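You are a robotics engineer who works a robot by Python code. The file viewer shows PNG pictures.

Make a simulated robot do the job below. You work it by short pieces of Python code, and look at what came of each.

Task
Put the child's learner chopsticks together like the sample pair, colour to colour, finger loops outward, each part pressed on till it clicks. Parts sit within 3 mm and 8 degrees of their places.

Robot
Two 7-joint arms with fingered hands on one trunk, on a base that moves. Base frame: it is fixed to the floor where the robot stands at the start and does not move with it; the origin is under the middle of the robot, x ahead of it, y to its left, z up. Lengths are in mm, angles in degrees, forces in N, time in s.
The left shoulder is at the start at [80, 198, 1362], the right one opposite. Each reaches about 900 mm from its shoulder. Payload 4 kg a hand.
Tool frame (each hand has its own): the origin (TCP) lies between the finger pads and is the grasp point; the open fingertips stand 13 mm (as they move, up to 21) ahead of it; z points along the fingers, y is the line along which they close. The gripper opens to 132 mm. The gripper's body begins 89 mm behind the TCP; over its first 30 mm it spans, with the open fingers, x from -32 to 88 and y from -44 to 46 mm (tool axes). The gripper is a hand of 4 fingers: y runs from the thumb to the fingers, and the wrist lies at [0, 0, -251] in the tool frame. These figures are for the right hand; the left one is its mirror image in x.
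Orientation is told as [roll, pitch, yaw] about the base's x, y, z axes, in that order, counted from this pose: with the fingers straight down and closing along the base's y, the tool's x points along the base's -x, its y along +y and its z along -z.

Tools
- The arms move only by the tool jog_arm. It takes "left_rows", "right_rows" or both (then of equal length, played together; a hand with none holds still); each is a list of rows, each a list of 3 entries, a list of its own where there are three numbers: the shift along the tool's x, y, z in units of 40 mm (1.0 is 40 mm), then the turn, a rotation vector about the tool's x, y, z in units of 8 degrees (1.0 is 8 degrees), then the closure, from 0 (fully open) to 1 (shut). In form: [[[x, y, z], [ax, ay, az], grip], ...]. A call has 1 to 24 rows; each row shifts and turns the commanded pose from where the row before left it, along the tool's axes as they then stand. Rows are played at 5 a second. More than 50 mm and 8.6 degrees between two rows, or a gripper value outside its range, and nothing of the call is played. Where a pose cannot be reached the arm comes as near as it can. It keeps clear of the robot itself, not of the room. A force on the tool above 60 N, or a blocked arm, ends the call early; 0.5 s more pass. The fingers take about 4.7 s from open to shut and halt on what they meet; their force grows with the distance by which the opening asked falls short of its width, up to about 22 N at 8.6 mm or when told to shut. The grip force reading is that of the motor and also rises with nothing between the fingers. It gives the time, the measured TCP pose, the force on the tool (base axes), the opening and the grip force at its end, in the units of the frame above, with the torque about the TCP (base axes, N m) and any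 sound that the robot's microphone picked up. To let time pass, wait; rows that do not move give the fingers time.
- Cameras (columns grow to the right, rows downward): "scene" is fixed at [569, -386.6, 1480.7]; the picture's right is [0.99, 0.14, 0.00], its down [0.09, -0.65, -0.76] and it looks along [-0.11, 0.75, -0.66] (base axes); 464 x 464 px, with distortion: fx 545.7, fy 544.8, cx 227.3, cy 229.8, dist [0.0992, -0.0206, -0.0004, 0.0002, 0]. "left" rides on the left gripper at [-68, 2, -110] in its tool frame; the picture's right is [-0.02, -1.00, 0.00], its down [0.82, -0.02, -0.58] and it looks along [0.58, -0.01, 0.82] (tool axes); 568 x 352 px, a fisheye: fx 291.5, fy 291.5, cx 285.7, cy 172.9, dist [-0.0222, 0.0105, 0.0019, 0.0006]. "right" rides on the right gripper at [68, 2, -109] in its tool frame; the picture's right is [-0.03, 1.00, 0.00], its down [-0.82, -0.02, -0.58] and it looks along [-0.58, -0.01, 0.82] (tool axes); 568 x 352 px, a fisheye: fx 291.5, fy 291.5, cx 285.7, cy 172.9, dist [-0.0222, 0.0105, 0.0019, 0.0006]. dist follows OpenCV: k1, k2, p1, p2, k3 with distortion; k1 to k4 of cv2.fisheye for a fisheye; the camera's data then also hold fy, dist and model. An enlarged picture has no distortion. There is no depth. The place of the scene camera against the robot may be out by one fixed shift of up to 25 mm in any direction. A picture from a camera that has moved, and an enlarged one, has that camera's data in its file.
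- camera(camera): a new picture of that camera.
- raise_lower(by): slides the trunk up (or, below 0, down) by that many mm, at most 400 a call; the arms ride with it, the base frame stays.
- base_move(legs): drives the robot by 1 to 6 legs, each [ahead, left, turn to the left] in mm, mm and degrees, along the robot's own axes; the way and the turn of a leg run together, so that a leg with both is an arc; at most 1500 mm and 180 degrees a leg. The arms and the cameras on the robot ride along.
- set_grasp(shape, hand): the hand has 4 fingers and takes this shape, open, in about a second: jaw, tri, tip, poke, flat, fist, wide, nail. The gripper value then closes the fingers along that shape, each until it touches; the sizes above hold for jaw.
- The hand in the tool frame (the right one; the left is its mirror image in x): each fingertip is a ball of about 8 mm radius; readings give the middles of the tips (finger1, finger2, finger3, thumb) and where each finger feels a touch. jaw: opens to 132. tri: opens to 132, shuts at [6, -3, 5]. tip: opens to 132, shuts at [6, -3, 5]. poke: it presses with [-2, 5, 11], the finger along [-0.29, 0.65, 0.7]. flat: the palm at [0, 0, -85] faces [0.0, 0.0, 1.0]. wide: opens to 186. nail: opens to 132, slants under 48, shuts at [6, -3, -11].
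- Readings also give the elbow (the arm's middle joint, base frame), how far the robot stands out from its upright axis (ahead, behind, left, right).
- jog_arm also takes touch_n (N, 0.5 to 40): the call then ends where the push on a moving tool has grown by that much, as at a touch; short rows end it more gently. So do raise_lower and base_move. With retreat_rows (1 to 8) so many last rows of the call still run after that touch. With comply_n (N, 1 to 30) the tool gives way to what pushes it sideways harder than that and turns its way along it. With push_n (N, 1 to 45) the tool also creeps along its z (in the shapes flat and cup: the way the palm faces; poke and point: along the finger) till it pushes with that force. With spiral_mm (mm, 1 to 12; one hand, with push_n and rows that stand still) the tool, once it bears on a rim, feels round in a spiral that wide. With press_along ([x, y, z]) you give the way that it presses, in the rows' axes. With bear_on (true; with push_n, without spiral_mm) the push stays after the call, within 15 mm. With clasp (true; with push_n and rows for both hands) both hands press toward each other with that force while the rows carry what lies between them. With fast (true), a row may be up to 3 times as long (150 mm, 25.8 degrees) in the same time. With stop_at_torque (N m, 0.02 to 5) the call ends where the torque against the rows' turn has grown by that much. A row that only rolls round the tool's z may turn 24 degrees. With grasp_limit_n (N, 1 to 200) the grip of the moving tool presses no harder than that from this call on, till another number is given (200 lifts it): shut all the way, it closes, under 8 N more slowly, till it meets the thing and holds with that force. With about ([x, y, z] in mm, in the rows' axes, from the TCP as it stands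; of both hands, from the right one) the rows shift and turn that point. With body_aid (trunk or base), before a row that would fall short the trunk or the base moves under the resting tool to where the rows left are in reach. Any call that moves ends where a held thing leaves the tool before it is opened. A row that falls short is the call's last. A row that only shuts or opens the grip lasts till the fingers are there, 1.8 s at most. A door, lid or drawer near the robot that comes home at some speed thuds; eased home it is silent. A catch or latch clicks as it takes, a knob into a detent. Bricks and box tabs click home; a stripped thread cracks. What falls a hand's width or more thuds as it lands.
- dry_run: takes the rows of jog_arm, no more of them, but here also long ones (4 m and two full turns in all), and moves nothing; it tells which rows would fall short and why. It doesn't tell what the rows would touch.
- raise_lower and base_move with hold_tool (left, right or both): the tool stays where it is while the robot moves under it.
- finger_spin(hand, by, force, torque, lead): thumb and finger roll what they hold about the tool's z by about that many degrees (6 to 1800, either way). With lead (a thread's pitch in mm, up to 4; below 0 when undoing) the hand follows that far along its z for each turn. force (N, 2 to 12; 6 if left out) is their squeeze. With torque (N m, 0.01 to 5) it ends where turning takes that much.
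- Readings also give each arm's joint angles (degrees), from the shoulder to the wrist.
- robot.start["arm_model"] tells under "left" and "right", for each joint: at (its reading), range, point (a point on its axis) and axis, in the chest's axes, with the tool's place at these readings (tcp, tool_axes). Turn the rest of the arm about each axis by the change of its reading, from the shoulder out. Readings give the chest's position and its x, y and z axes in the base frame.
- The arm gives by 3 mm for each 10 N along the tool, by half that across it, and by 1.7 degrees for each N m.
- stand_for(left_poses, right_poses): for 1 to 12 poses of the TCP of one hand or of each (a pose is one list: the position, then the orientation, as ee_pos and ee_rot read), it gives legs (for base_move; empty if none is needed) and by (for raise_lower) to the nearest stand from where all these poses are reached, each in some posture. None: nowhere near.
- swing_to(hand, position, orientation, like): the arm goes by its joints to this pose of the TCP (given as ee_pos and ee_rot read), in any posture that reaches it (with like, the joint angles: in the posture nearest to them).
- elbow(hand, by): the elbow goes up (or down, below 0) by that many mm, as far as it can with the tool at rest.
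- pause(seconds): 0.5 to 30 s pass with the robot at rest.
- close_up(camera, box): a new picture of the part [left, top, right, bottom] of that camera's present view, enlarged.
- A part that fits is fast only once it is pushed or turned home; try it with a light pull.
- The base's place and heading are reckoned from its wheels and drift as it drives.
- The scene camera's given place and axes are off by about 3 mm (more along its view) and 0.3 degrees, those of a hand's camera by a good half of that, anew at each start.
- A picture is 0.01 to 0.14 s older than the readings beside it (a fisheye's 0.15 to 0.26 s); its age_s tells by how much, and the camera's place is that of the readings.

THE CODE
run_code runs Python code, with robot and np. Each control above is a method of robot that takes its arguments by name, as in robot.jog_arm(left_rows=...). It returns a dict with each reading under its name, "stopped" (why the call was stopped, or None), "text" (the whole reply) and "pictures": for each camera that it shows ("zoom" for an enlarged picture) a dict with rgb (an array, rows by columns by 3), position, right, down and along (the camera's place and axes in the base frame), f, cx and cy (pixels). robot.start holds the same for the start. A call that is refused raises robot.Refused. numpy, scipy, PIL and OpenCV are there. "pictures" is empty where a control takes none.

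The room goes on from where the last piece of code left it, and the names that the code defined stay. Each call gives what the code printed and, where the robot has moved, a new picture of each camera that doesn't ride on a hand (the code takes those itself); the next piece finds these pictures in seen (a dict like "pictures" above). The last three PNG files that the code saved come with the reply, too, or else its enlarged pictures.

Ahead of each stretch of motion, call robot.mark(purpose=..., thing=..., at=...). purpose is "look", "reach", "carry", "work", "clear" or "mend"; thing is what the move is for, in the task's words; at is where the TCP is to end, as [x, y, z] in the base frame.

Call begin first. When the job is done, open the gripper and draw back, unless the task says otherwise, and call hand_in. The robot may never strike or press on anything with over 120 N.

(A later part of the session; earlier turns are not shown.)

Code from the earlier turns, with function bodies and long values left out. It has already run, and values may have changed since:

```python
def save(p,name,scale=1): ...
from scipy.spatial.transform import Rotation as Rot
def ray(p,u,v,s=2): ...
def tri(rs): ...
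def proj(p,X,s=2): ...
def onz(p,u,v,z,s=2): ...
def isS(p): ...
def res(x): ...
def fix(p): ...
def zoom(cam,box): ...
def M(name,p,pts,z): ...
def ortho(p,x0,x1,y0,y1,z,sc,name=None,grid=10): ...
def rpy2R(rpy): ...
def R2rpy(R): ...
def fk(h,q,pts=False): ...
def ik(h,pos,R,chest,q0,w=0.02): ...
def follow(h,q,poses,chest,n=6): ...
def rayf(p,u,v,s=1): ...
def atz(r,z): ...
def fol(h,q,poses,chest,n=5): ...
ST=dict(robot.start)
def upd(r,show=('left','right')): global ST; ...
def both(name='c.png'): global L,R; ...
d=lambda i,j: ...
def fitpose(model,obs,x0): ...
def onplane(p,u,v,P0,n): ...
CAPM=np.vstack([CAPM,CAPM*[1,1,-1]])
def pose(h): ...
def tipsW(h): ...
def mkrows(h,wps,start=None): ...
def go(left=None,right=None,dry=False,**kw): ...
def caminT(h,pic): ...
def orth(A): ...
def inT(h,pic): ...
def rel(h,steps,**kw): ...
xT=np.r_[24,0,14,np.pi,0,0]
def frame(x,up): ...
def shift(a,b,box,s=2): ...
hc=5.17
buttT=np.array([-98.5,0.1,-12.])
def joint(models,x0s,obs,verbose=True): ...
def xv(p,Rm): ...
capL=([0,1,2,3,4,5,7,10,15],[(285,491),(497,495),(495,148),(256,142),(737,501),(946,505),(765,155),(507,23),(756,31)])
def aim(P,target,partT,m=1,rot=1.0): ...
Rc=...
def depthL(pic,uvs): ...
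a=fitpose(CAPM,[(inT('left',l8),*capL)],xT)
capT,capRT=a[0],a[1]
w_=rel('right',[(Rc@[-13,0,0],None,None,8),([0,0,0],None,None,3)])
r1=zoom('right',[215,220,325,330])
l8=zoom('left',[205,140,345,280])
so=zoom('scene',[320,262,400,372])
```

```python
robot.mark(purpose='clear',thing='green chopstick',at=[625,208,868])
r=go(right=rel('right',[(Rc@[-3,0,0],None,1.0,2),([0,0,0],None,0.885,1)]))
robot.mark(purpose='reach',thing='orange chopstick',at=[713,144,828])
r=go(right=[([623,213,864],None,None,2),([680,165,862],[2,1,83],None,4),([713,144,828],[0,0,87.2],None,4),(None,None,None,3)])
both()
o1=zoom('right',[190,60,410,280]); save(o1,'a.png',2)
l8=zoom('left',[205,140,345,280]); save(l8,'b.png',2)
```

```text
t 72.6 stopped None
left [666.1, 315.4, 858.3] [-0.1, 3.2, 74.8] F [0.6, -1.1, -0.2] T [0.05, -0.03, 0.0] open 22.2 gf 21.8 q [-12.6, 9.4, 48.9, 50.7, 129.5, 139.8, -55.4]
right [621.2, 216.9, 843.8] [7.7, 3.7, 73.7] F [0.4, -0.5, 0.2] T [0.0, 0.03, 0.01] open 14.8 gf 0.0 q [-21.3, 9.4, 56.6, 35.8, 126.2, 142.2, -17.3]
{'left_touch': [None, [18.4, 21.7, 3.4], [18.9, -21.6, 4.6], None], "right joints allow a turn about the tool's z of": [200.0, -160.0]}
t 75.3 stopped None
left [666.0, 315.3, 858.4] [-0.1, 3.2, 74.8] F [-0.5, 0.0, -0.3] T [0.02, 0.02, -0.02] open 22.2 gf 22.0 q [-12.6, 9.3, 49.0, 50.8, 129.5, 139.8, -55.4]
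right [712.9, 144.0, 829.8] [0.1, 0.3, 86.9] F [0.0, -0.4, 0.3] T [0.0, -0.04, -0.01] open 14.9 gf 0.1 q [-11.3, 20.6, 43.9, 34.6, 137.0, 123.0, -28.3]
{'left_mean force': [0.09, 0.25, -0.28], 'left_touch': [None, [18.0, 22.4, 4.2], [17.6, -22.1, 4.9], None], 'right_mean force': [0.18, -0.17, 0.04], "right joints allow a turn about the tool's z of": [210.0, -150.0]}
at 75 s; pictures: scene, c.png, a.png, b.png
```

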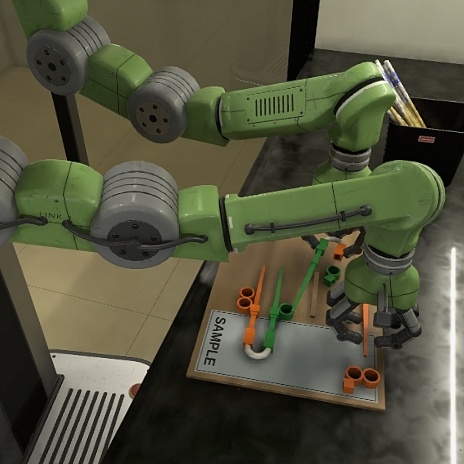

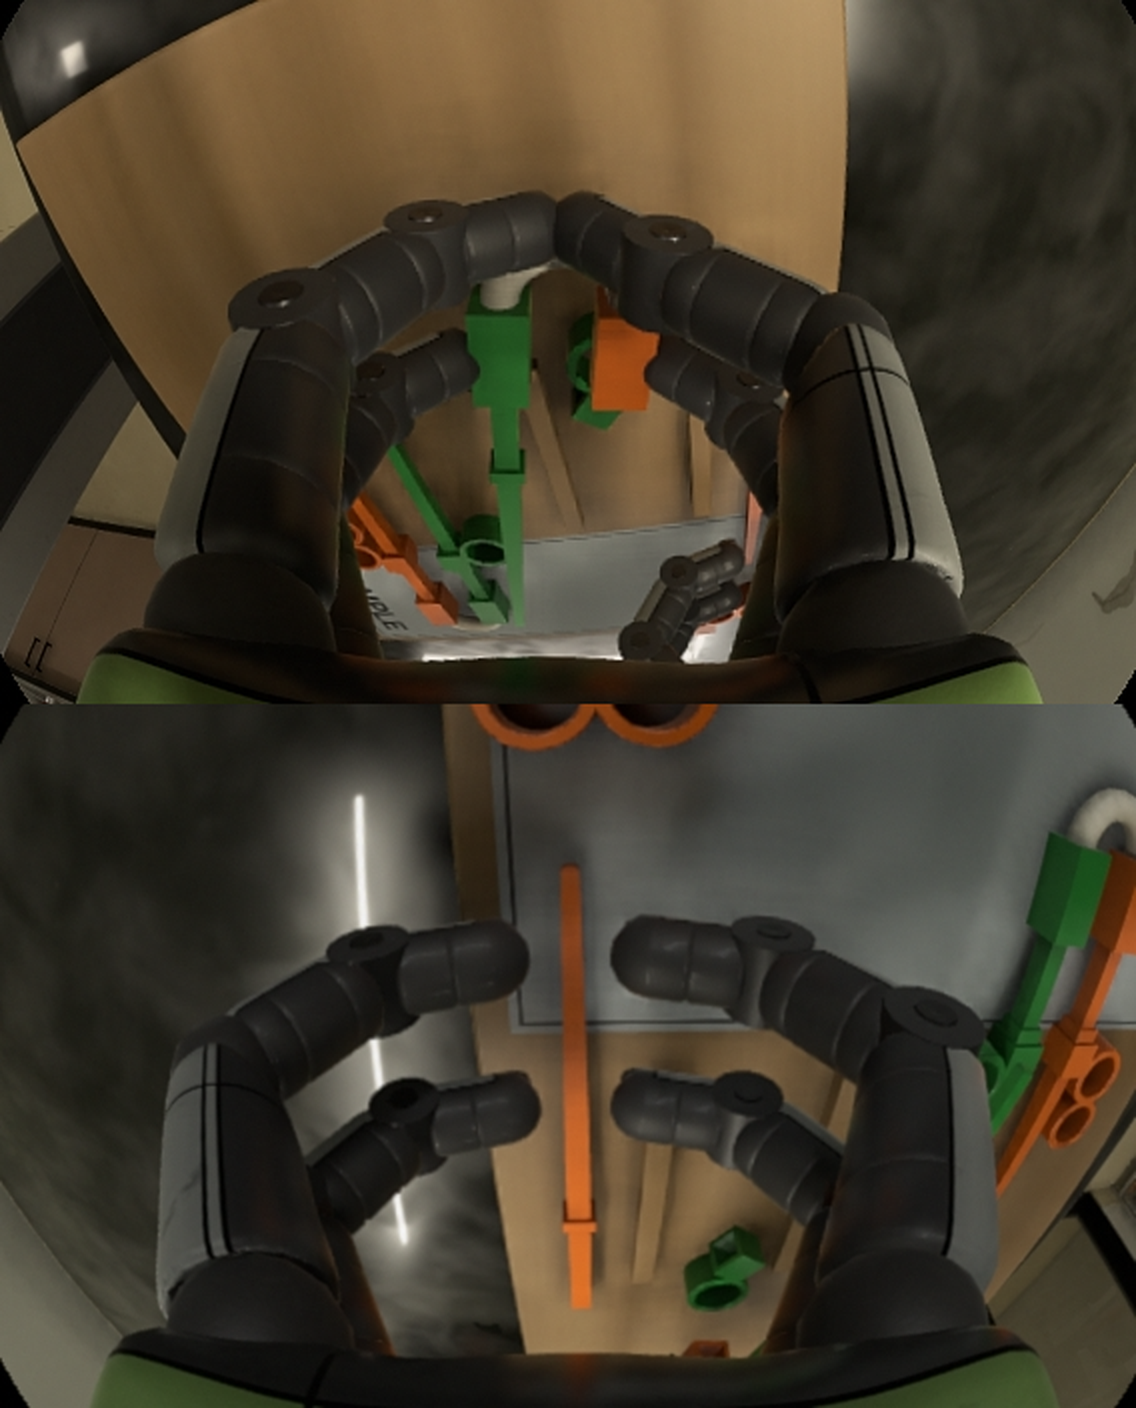

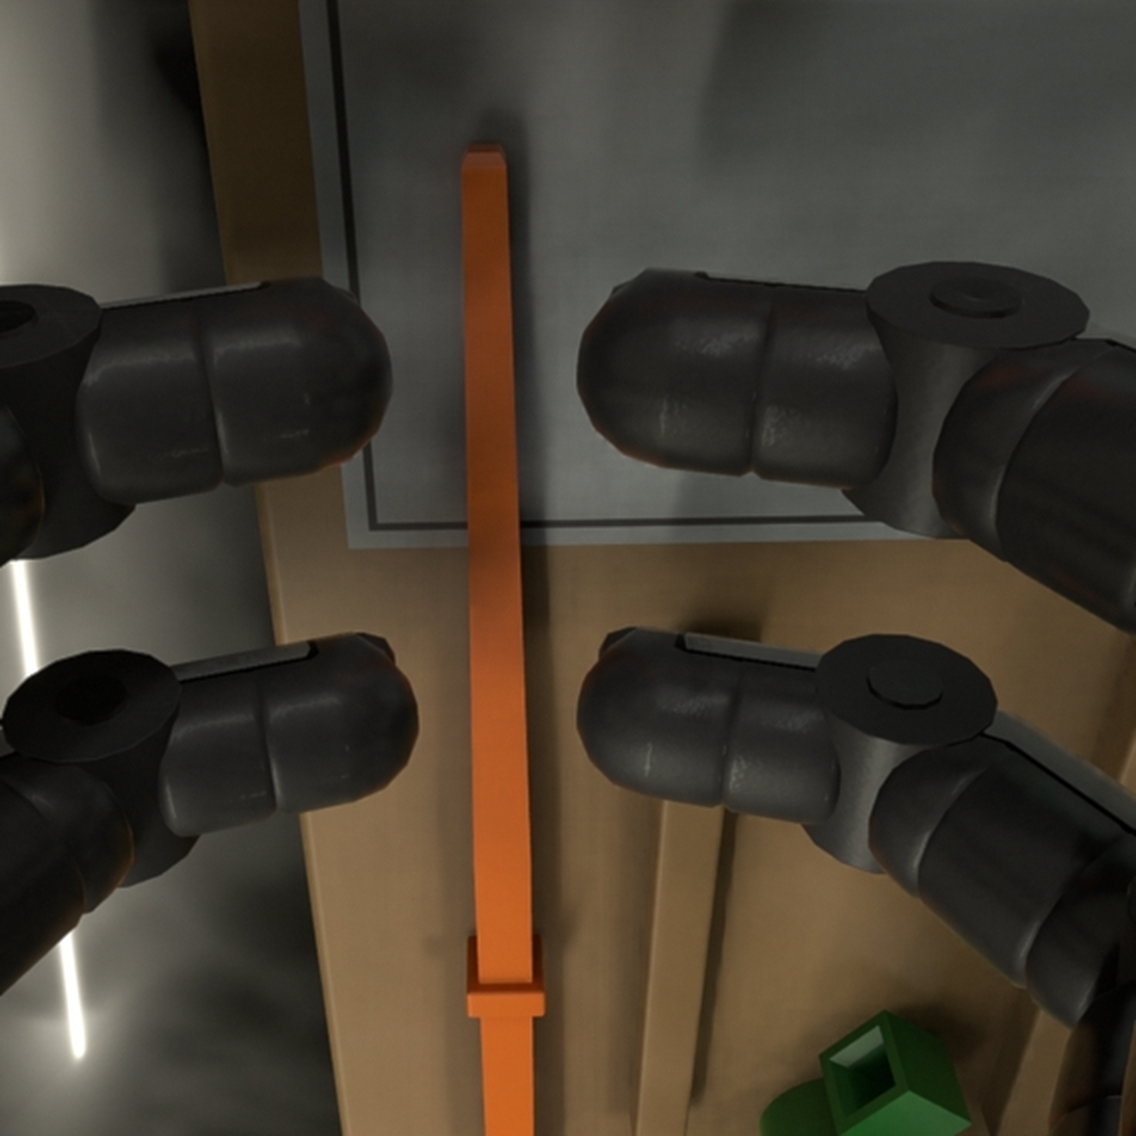

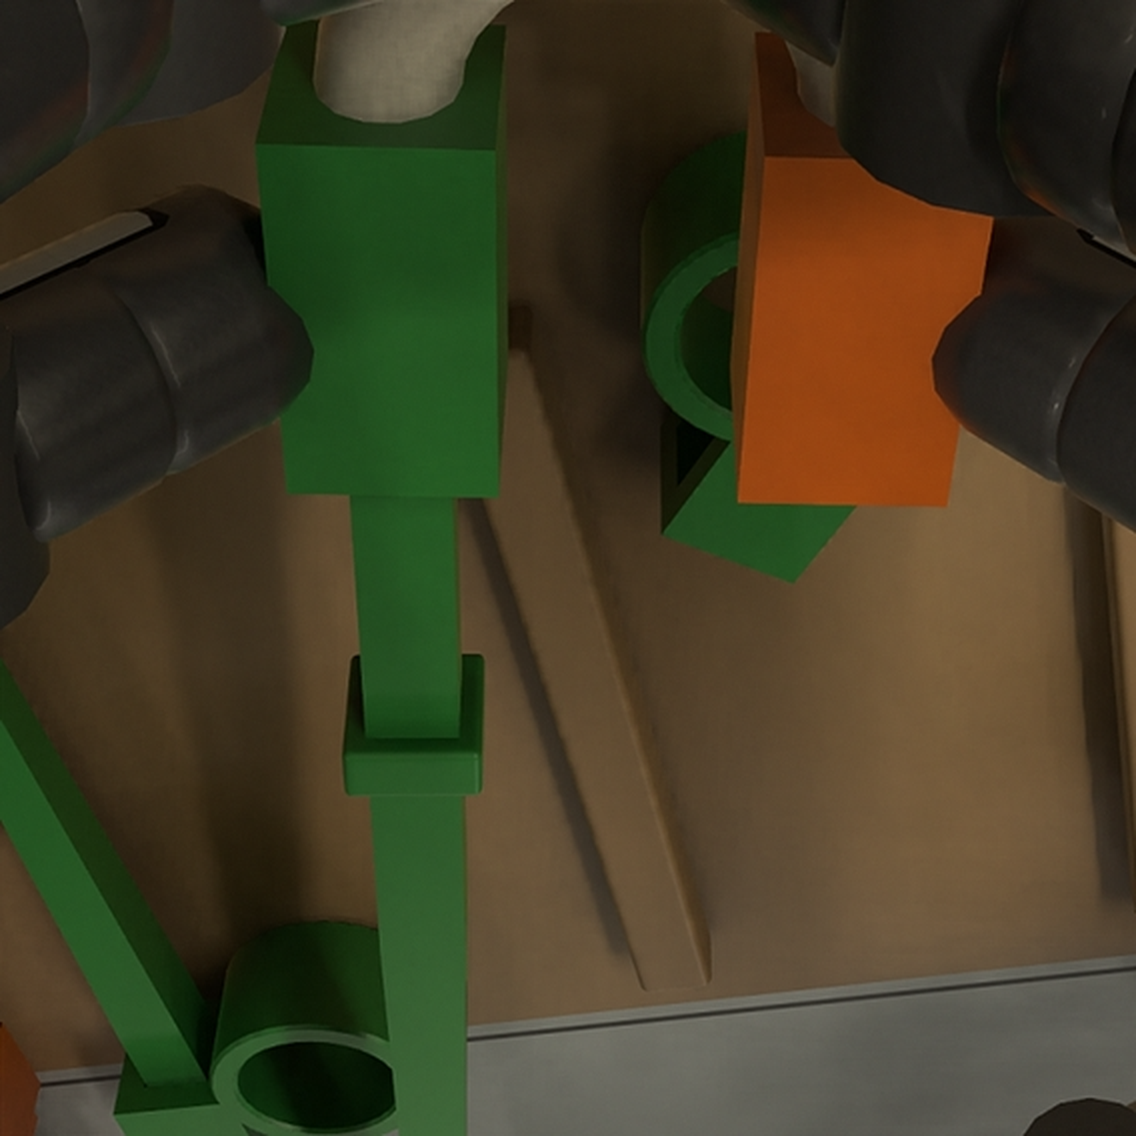

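```python
oT=inT('right',o1); zb=14.5
rail=onz(oT,725,627,zb); tip=onz(oT,484,160,zb-4); col=onz(oT,506,991,zb-10.4); print(rail,tip,col)
dx=max(rail[0]+29.5,-1); print(dx)
p,Rm=pose('right'); d=Rm@[dx,(tip[1]*0.75+col[1]*0.25),0]; d[2]=-14.5
assert abs(dx)<5
robot.mark(purpose='reach',thing='orange chopstick',at=[float(p[0]+d[0]),float(p[1]+d[1]),812.5])
r=go(right=rel('right',[(d,None,None,4),([0,0,-5],None,None,4)]),touch_n=2.5)
o2=zoom('right',[200,80,370,250]); save(o2,'a.png',2)
if ST['right_ee_pos'][2]<815:
    r=go(right=[(None,None,0.885,1),(None,None,1.0,5)],push_n=4,grasp_limit_n=200)
    print(ST['right_fingertips'])
    o3=zoom('right',[200,80,370,250]); save(o3,'b.png',2)
    o4=zoom('right',[248,250,328,330]); save(o4,'c.png',2)
```

```text
[-26.02  26.86  14.5 ] [30.41  0.2  10.5 ] [-78.36   0.29   4.1 ]
3.480828069109336
t 77.5 stopped stopped in row 8 (right hand): the force on the tool changed by as much as was asked; the commanded pose now lies on the row's line, as far along as the tool got
left [666.2, 315.2, 858.2] [-0.1, 3.2, 74.8] F [0.0, -0.8, 0.0] T [0.01, 0.01, 0.0] open 22.2 gf 21.9 q [-12.6, 9.3, 49.0, 50.8, 129.5, 139.8, -55.4]
right [712.6, 140.8, 812.0] [0.1, 0.3, 86.8] F [0.5, 0.2, -0.5] T [0.0, 0.0, -0.01] open 15.1 gf 0.0 q [-10.9, 20.9, 41.2, 35.0, 138.9, 119.8, -26.8]
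{'left_touch': [None, [18.1, 22.5, 3.3], [17.5, -21.0, 5.6], None], "right joints allow a turn about the tool's z of": [200.0, -150.0], 'stopped in row 8 (right hand)': "the force on the tool changed by as much as was asked; the commanded pose now lies on the row's line, as far along as the tool got"}
t 79.8 stopped None
left [666.2, 315.3, 858.2] [-0.1, 3.2, 74.8] F [0.4, -0.1, -0.1] T [0.01, 0.03, 0.03] open 22.2 gf 22.4 q [-12.6, 9.4, 48.9, 50.7, 129.5, 139.8, -55.4]
right [712.5, 141.6, 812.6] [0.0, 0.2, 86.8] F [0.2, -1.5, 3.9] T [0.04, 0.02, -0.01] open 2.0 gf 5.2 q [-10.9, 20.8, 41.1, 35.2, 139.1, 119.6, -26.7]
{'left_mean force': [-0.25, -0.05, -0.15], 'left_touch': [None, [17.8, 21.3, 3.7], [17.0, -21.8, 4.7], None], 'right_mean force': [-0.12, -0.16, 3.6], 'right_touch': [[17.5, 0.8, -6.7], [-19.9, 4.1, -6.8], [-19.9, -4.0, -7.5], [17.6, -3.2, -8.5]], "right joints allow a turn about the tool's z of": [200.0, -150.0]}
[[18.7, 7.1, -11.2], [-18.2, 8.2, -10.5], [-17.4, -9.1, -10.8], [18.2, -8.8, -10.7]]
at 80 s; pictures: scene, a.png, b.png, c.png
```

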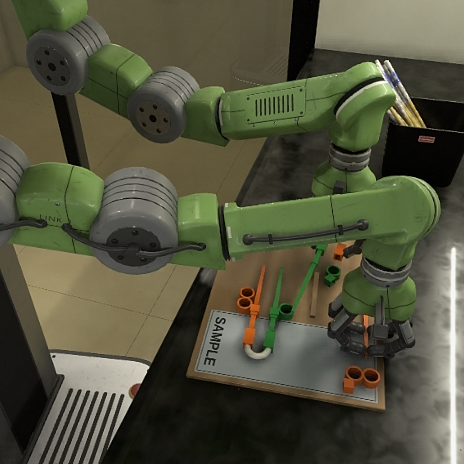

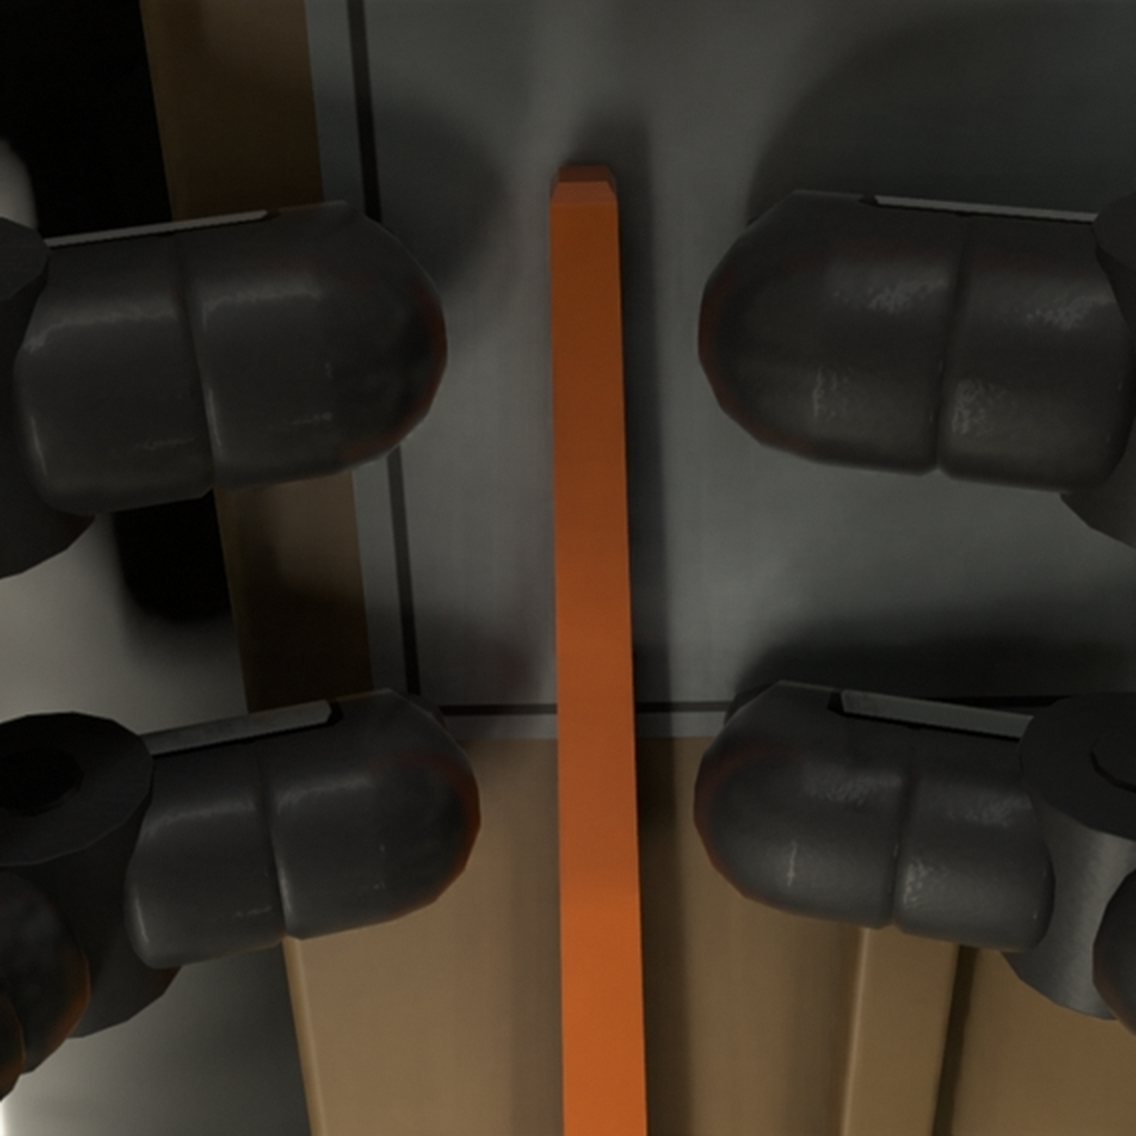

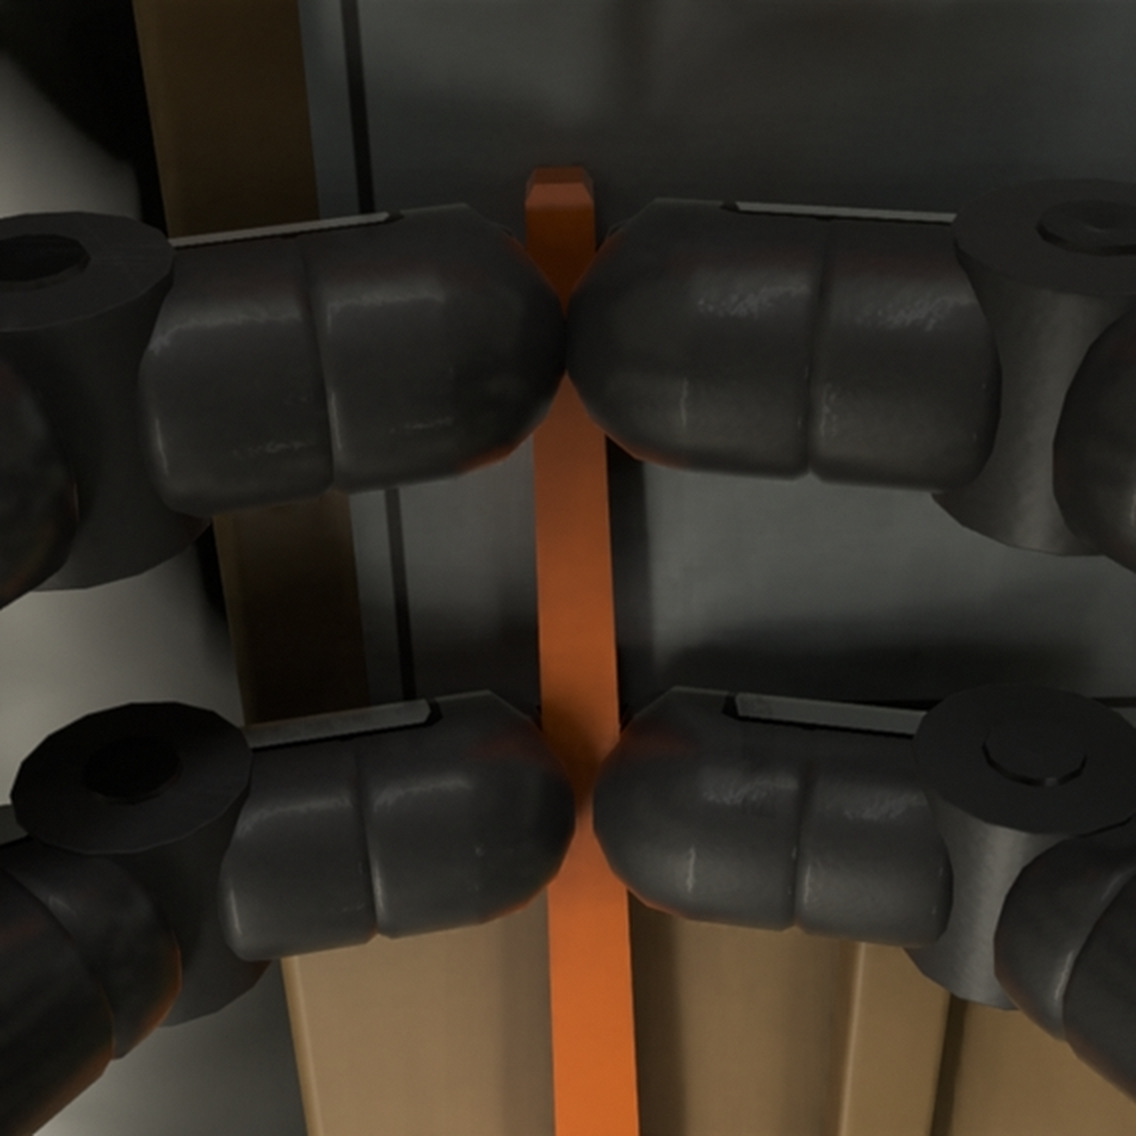

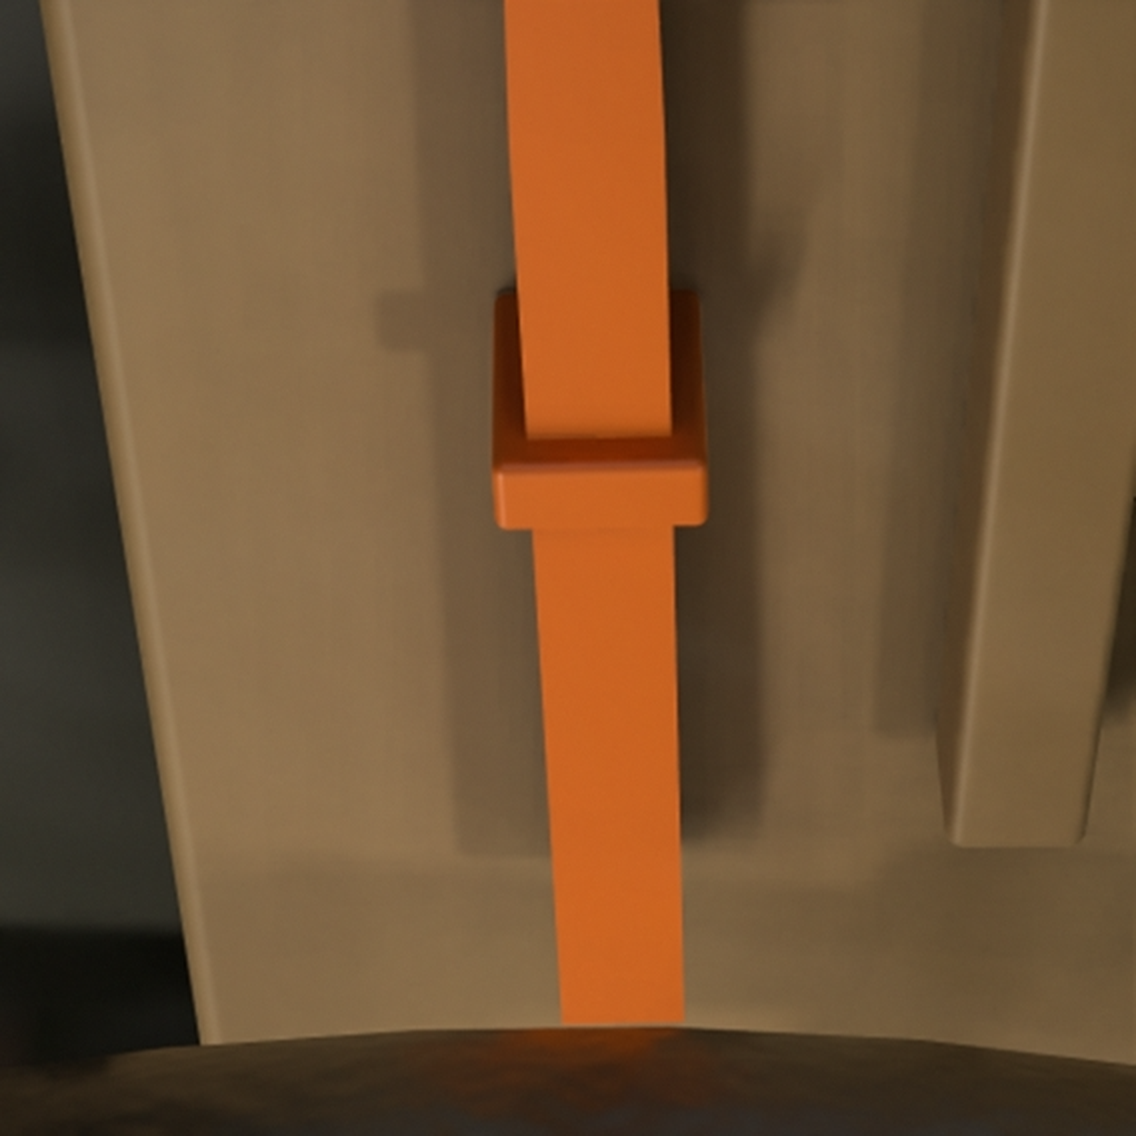

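```python
r=go(right=[(None,None,1.0,4)])
print(ST['right_fingertips'])
o3=zoom('right',[200,80,370,250]); save(o3,'b.png',2)
o4=zoom('right',[248,250,328,330]); save(o4,'c.png',2)
```

```text
t 80.7 stopped None
left [666.0, 315.2, 858.4] [-0.1, 3.2, 74.8] F [0.7, 0.6, -0.4] T [0.03, -0.01, -0.04] open 22.2 gf 21.8 q [-12.6, 9.4, 48.9, 50.8, 129.5, 139.8, -55.4]
right [712.4, 141.6, 812.6] [0.0, 0.2, 86.8] F [-0.3, -0.5, 2.7] T [0.04, 0.01, 0.0] open 1.9 gf 5.4 q [-10.9, 20.8, 41.1, 35.2, 139.1, 119.6, -26.7]
{'left_mean force': [0.1, 0.16, -0.27], 'left_touch': [None, [18.5, 21.7, 3.7], [17.8, -21.9, 5.2], None], 'right_mean force': [0.66, -0.21, 3.36], 'right_touch': [[17.8, -0.2, -6.5], [-19.0, 3.2, -8.2], [-19.5, -4.4, -7.9], [18.1, -3.9, -8.6]], "right joints allow a turn about the tool's z of": [200.0, -150.0]}
[[18.7, 7.1, -11.2], [-18.2, 8.2, -10.5], [-17.4, -9.1, -10.8], [18.2, -8.8, -10.7]]
at 81 s; pictures: scene, b.png, c.png
```

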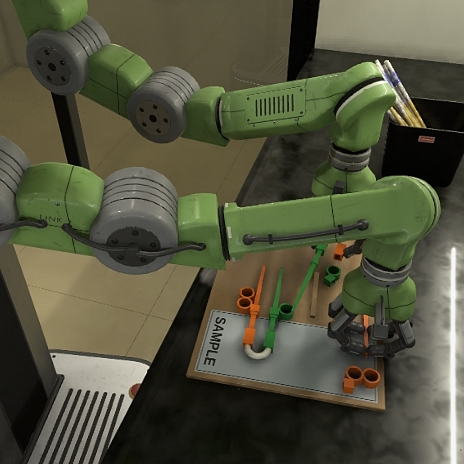

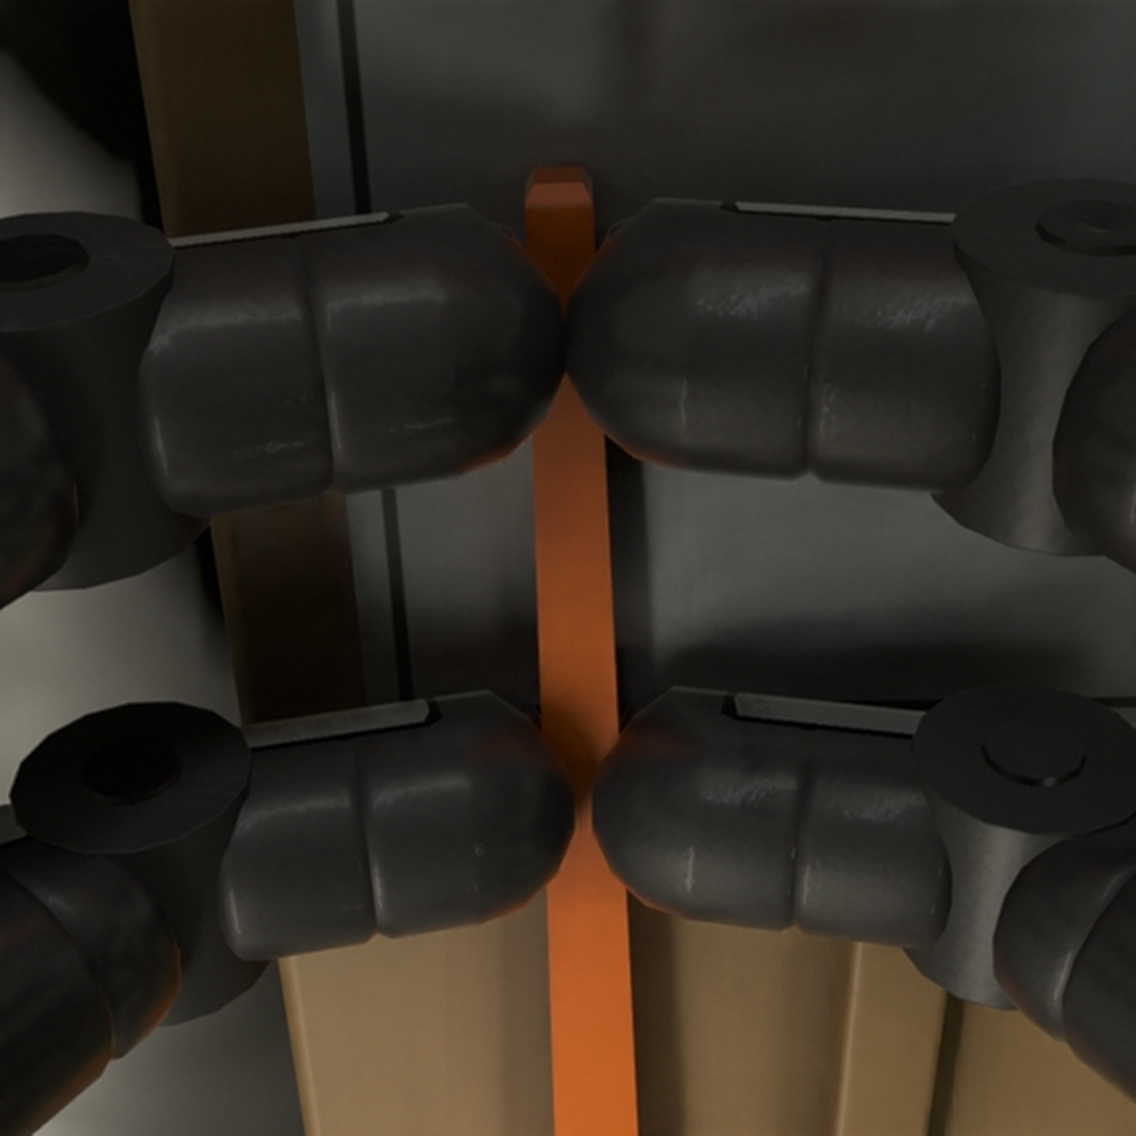

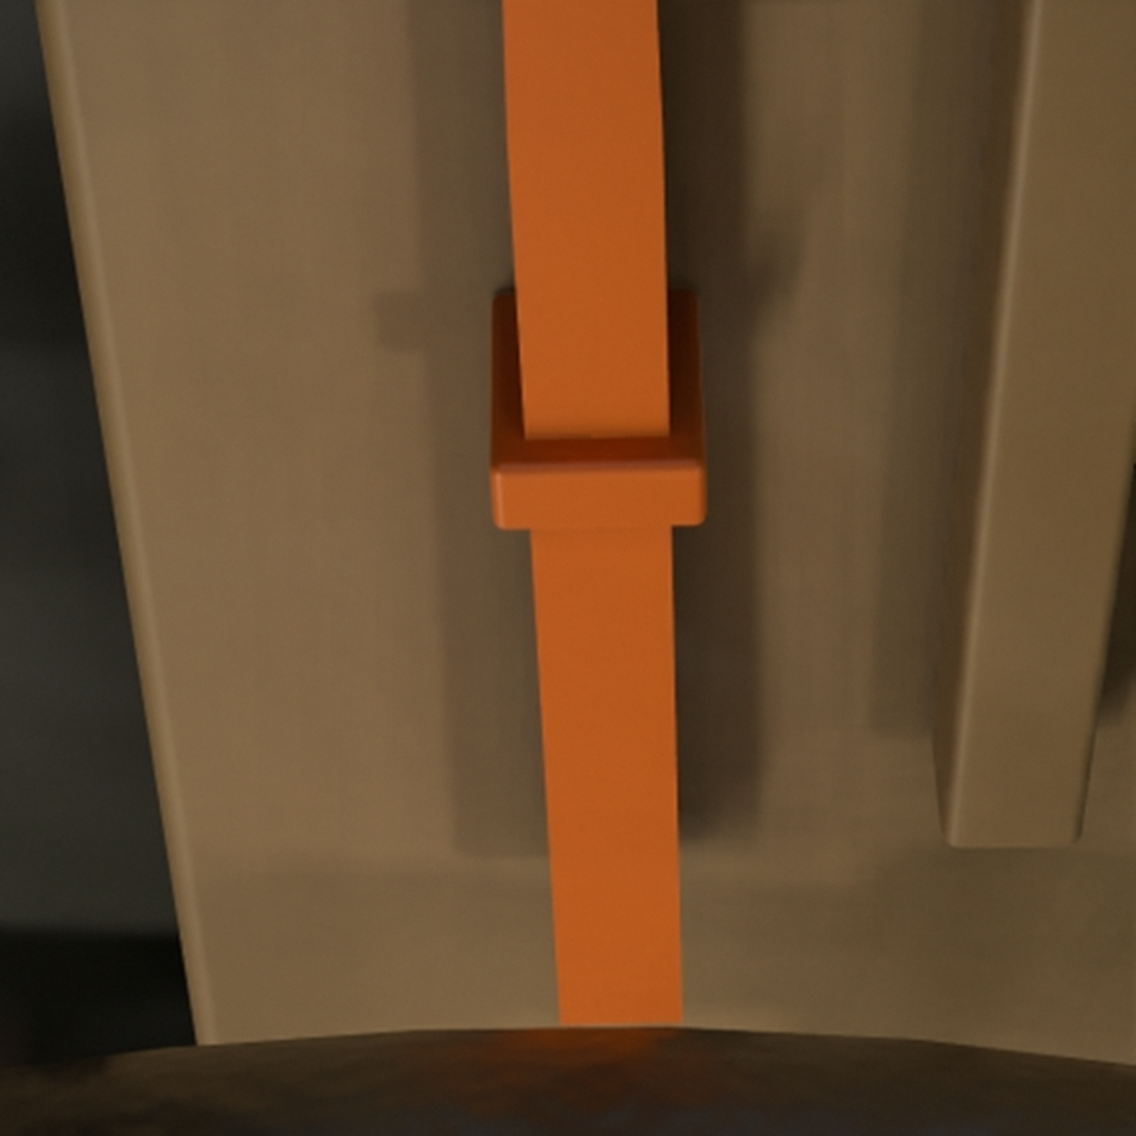

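```python
robot.mark(purpose='carry',thing='orange chopstick',at=[712.4,141.6,819])
r=go(right=rel('right',[([0,0,7],None,1.0,3),([0,0,0],None,1.0,4)]))
print(ST['right_fingertips'])
o5=zoom('right',[200,80,370,250]); save(o5,'b.png',2)
o6=zoom('right',[248,250,328,330]); save(o6,'c.png',2)
```

```text
t 82.6 stopped None
left [666.2, 315.2, 858.3] [-0.1, 3.2, 74.8] F [-0.3, -0.2, 0.1] T [0.04, 0.0, 0.02] open 22.2 gf 22.4 q [-12.6, 9.3, 49.0, 50.8, 129.5, 139.8, -55.4]
right [711.9, 140.5, 816.1] [0.1, 0.3, 86.8] F [-0.9, -0.4, 0.7] T [-0.02, 0.0, 0.0] open 0.7 gf 17.3 q [-10.9, 20.5, 41.9, 35.2, 138.5, 120.5, -27.2]
{'left_mean force': [-0.02, 0.25, -0.17], 'left_touch': [None, [18.0, 21.9, 3.4], [17.9, -21.6, 5.2], None], 'right_mean force': [-0.03, 0.18, 0.1], 'right_touch': [[15.1, 2.0, -5.4], [-21.0, 3.4, -6.0], [-19.5, -3.6, -4.8], [16.1, -2.8, -5.4]], "right joints allow a turn about the tool's z of": [200.0, -150.0]}
[[18.7, 7.1, -11.2], [-18.2, 8.2, -10.5], [-17.4, -9.1, -10.8], [18.2, -8.8, -10.7]]
at 83 s; pictures: scene, b.png, c.png
```

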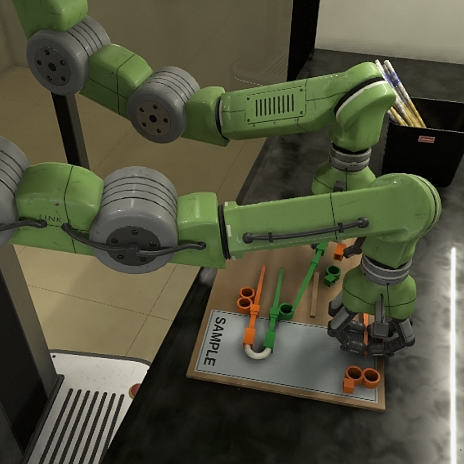

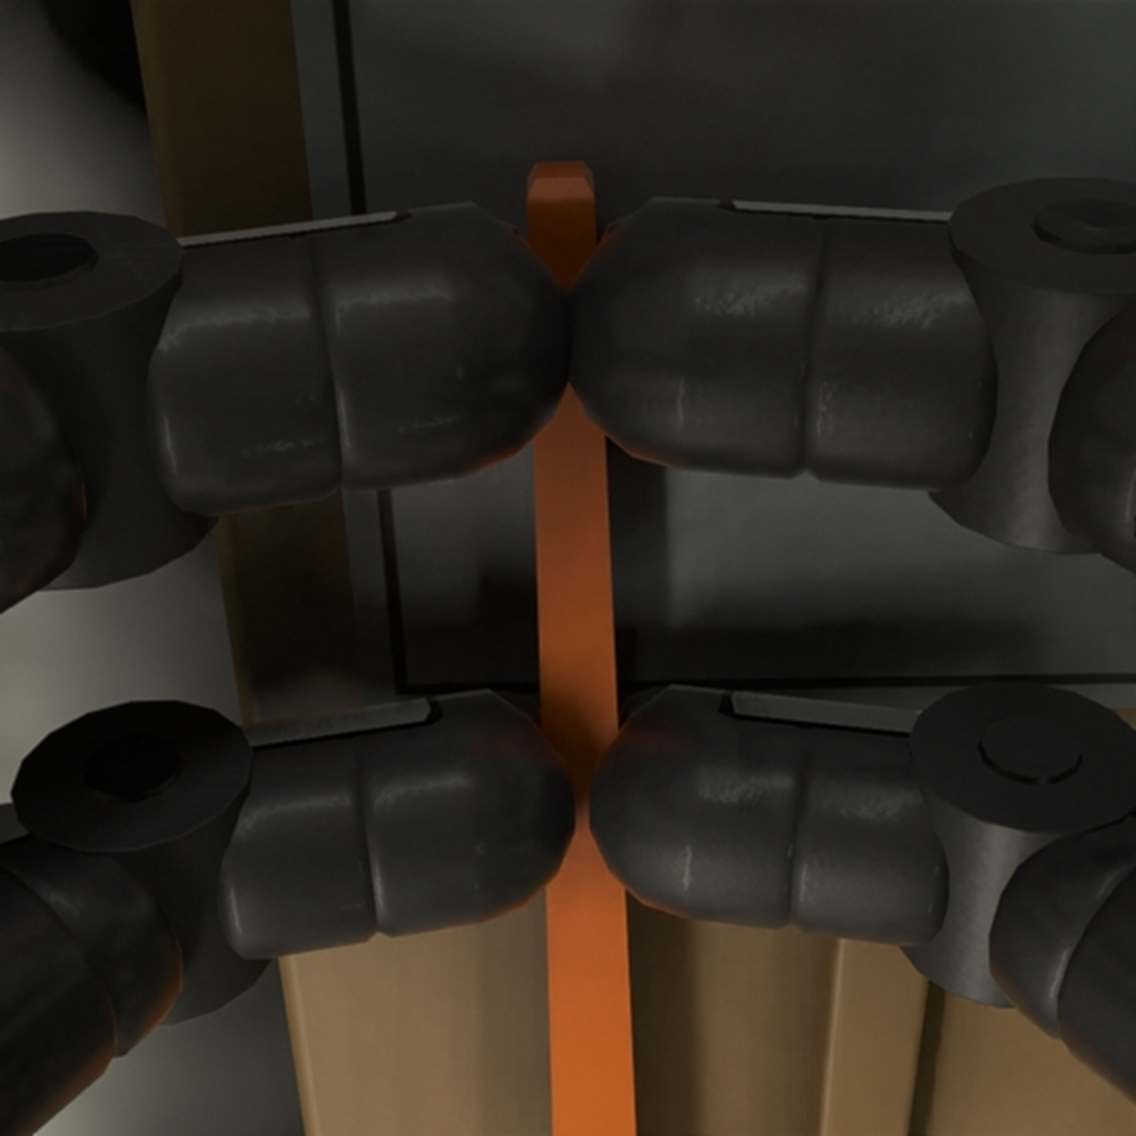

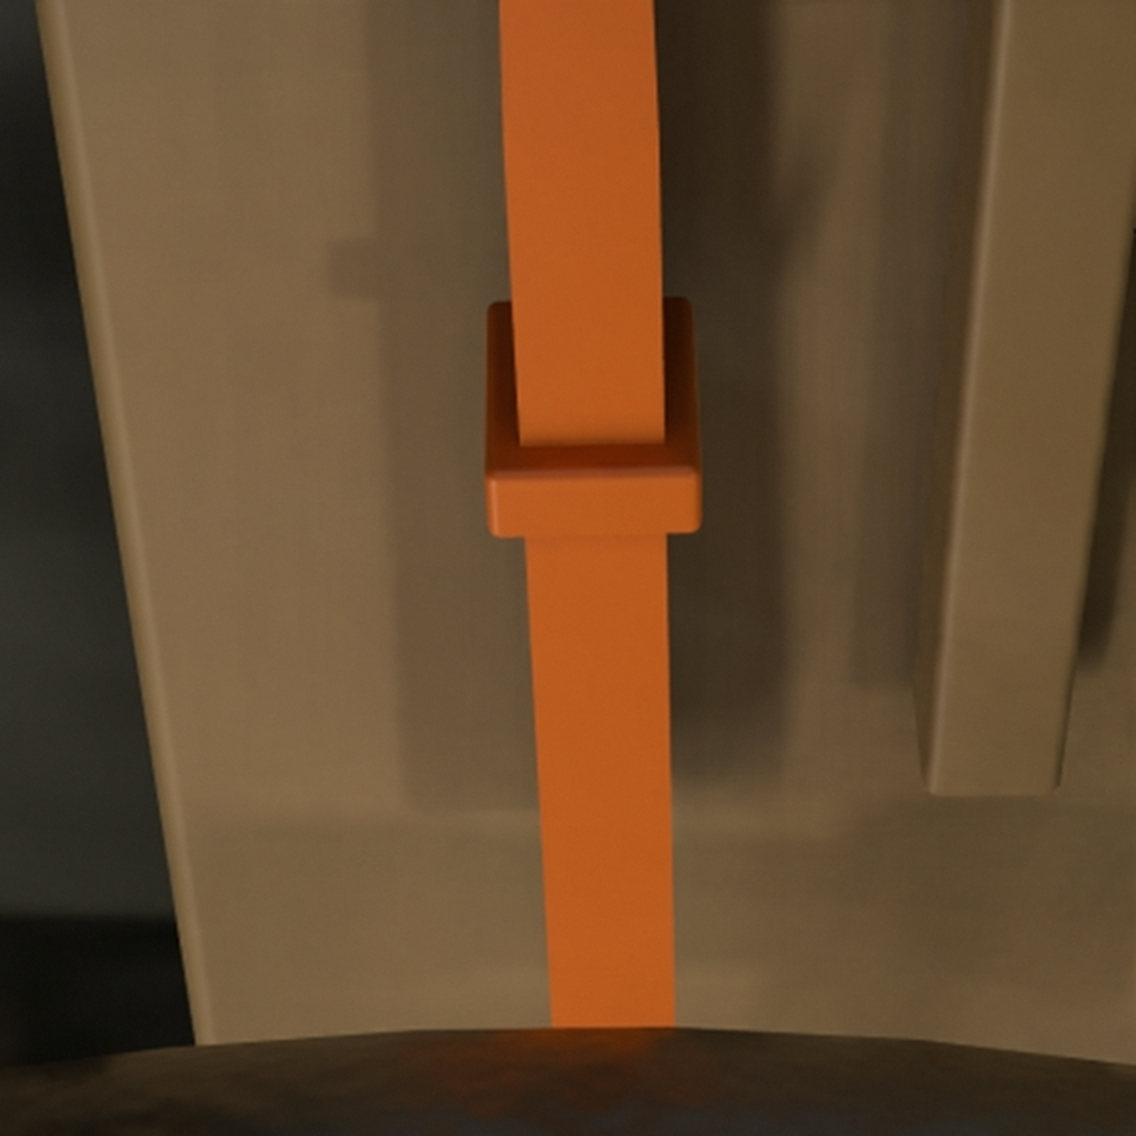

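```python
q5=inT('right',o5); q6=inT('right',o6)
tp=np.mean([onz(q5,528,197,-7.0),onz(q5,596,197,-7.0)],0); tp[2]=-5
cl_=np.mean([onz(q6,486,476,-14.1),onz(q6,702,472,-14.1)],0); print(cl_,np.linalg.norm(onz(q6,486,476,-14.1)-onz(q6,702,472,-14.1))); cl_[2]=-8.9
ux=(tp-cl_)/np.linalg.norm(tp-cl_); print(tp,np.linalg.norm(tp-cl_))
mouthR=np.array([621.2,216.6,844.6])+rpy2R([7.7,3.7,73.7])@buttT+Rc@[23.5,15.2,0]; print(mouthR)
buttT=cl_-57*ux; stRT=frame(ux,np.array([0,0,-1.])); print(buttT)
bias=Rot.from_euler('xyz',[-3,-1.5,0],degrees=True).as_matrix()
RR=Rc@bias@stRT.T; PR=mouthR+Rc@[9,15.2,2.0]-RR@buttT; print(PR,R2rpy(RR))
for hub in ([-18,30.5,-6.3],[18,29,-6.3]): print('hub bottom in cap',Rc.T@(PR+RR@hub-mouthR))
robot.mark(purpose='carry',thing='orange chopstick',at=PR.tolist())
r=go(right=[([707,128,838],[0,1,85],None,5),(PR+Rc@[5,14,3],RR,None,7),(PR,RR,None,3),(None,None,None,3)])
both()
r1=zoom('right',[230,235,345,340]); save(r1,'a.png',2)
l8=zoom('left',[195,140,385,330]); save(l8,'b.png',2)
```

```text
[-82.     0.35 -14.1 ] 10.512312287899817
[26.87 -0.3  -5.  ] 108.93961354162211
[658.63 284.5  850.56]
[-138.96    0.69  -10.94]
[632.19 137.79 853.45] [ 3.29  4.83 73.89]
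hub bottom in cap [129.79 -15.3    6.45]
hub bottom in cap [165.74 -13.95   8.61]
t 86.3 stopped None
left [666.2, 315.2, 858.3] [-0.1, 3.2, 74.8] F [0.7, 0.1, -0.9] T [0.0, 0.02, 0.03] open 22.2 gf 21.8 q [-12.6, 9.4, 48.9, 50.7, 129.5, 139.8, -55.4]
right [633.0, 136.5, 852.8] [3.1, 4.8, 74.3] F [0.7, -0.4, -0.5] T [0.01, 0.03, -0.03] open 0.0 gf 21.8 q [-13.5, 1.5, 63.1, 40.5, 121.8, 142.1, -26.9]
{'left_mean force': [0.08, 0.05, -0.3], 'left_touch': [None, [17.9, 21.8, 3.8], [17.9, -21.3, 5.0], None], 'right_mean force': [0.47, 0.19, 0.07], 'right_touch': [[15.2, 2.1, -3.9], [-21.4, 3.0, -5.5], [-21.2, -3.4, -4.6], [16.0, -2.3, -4.7]], "right joints allow a turn about the tool's z of": [210.0, -160.0]}
at 86 s; pictures: scene, c.png, a.png, b.png
```

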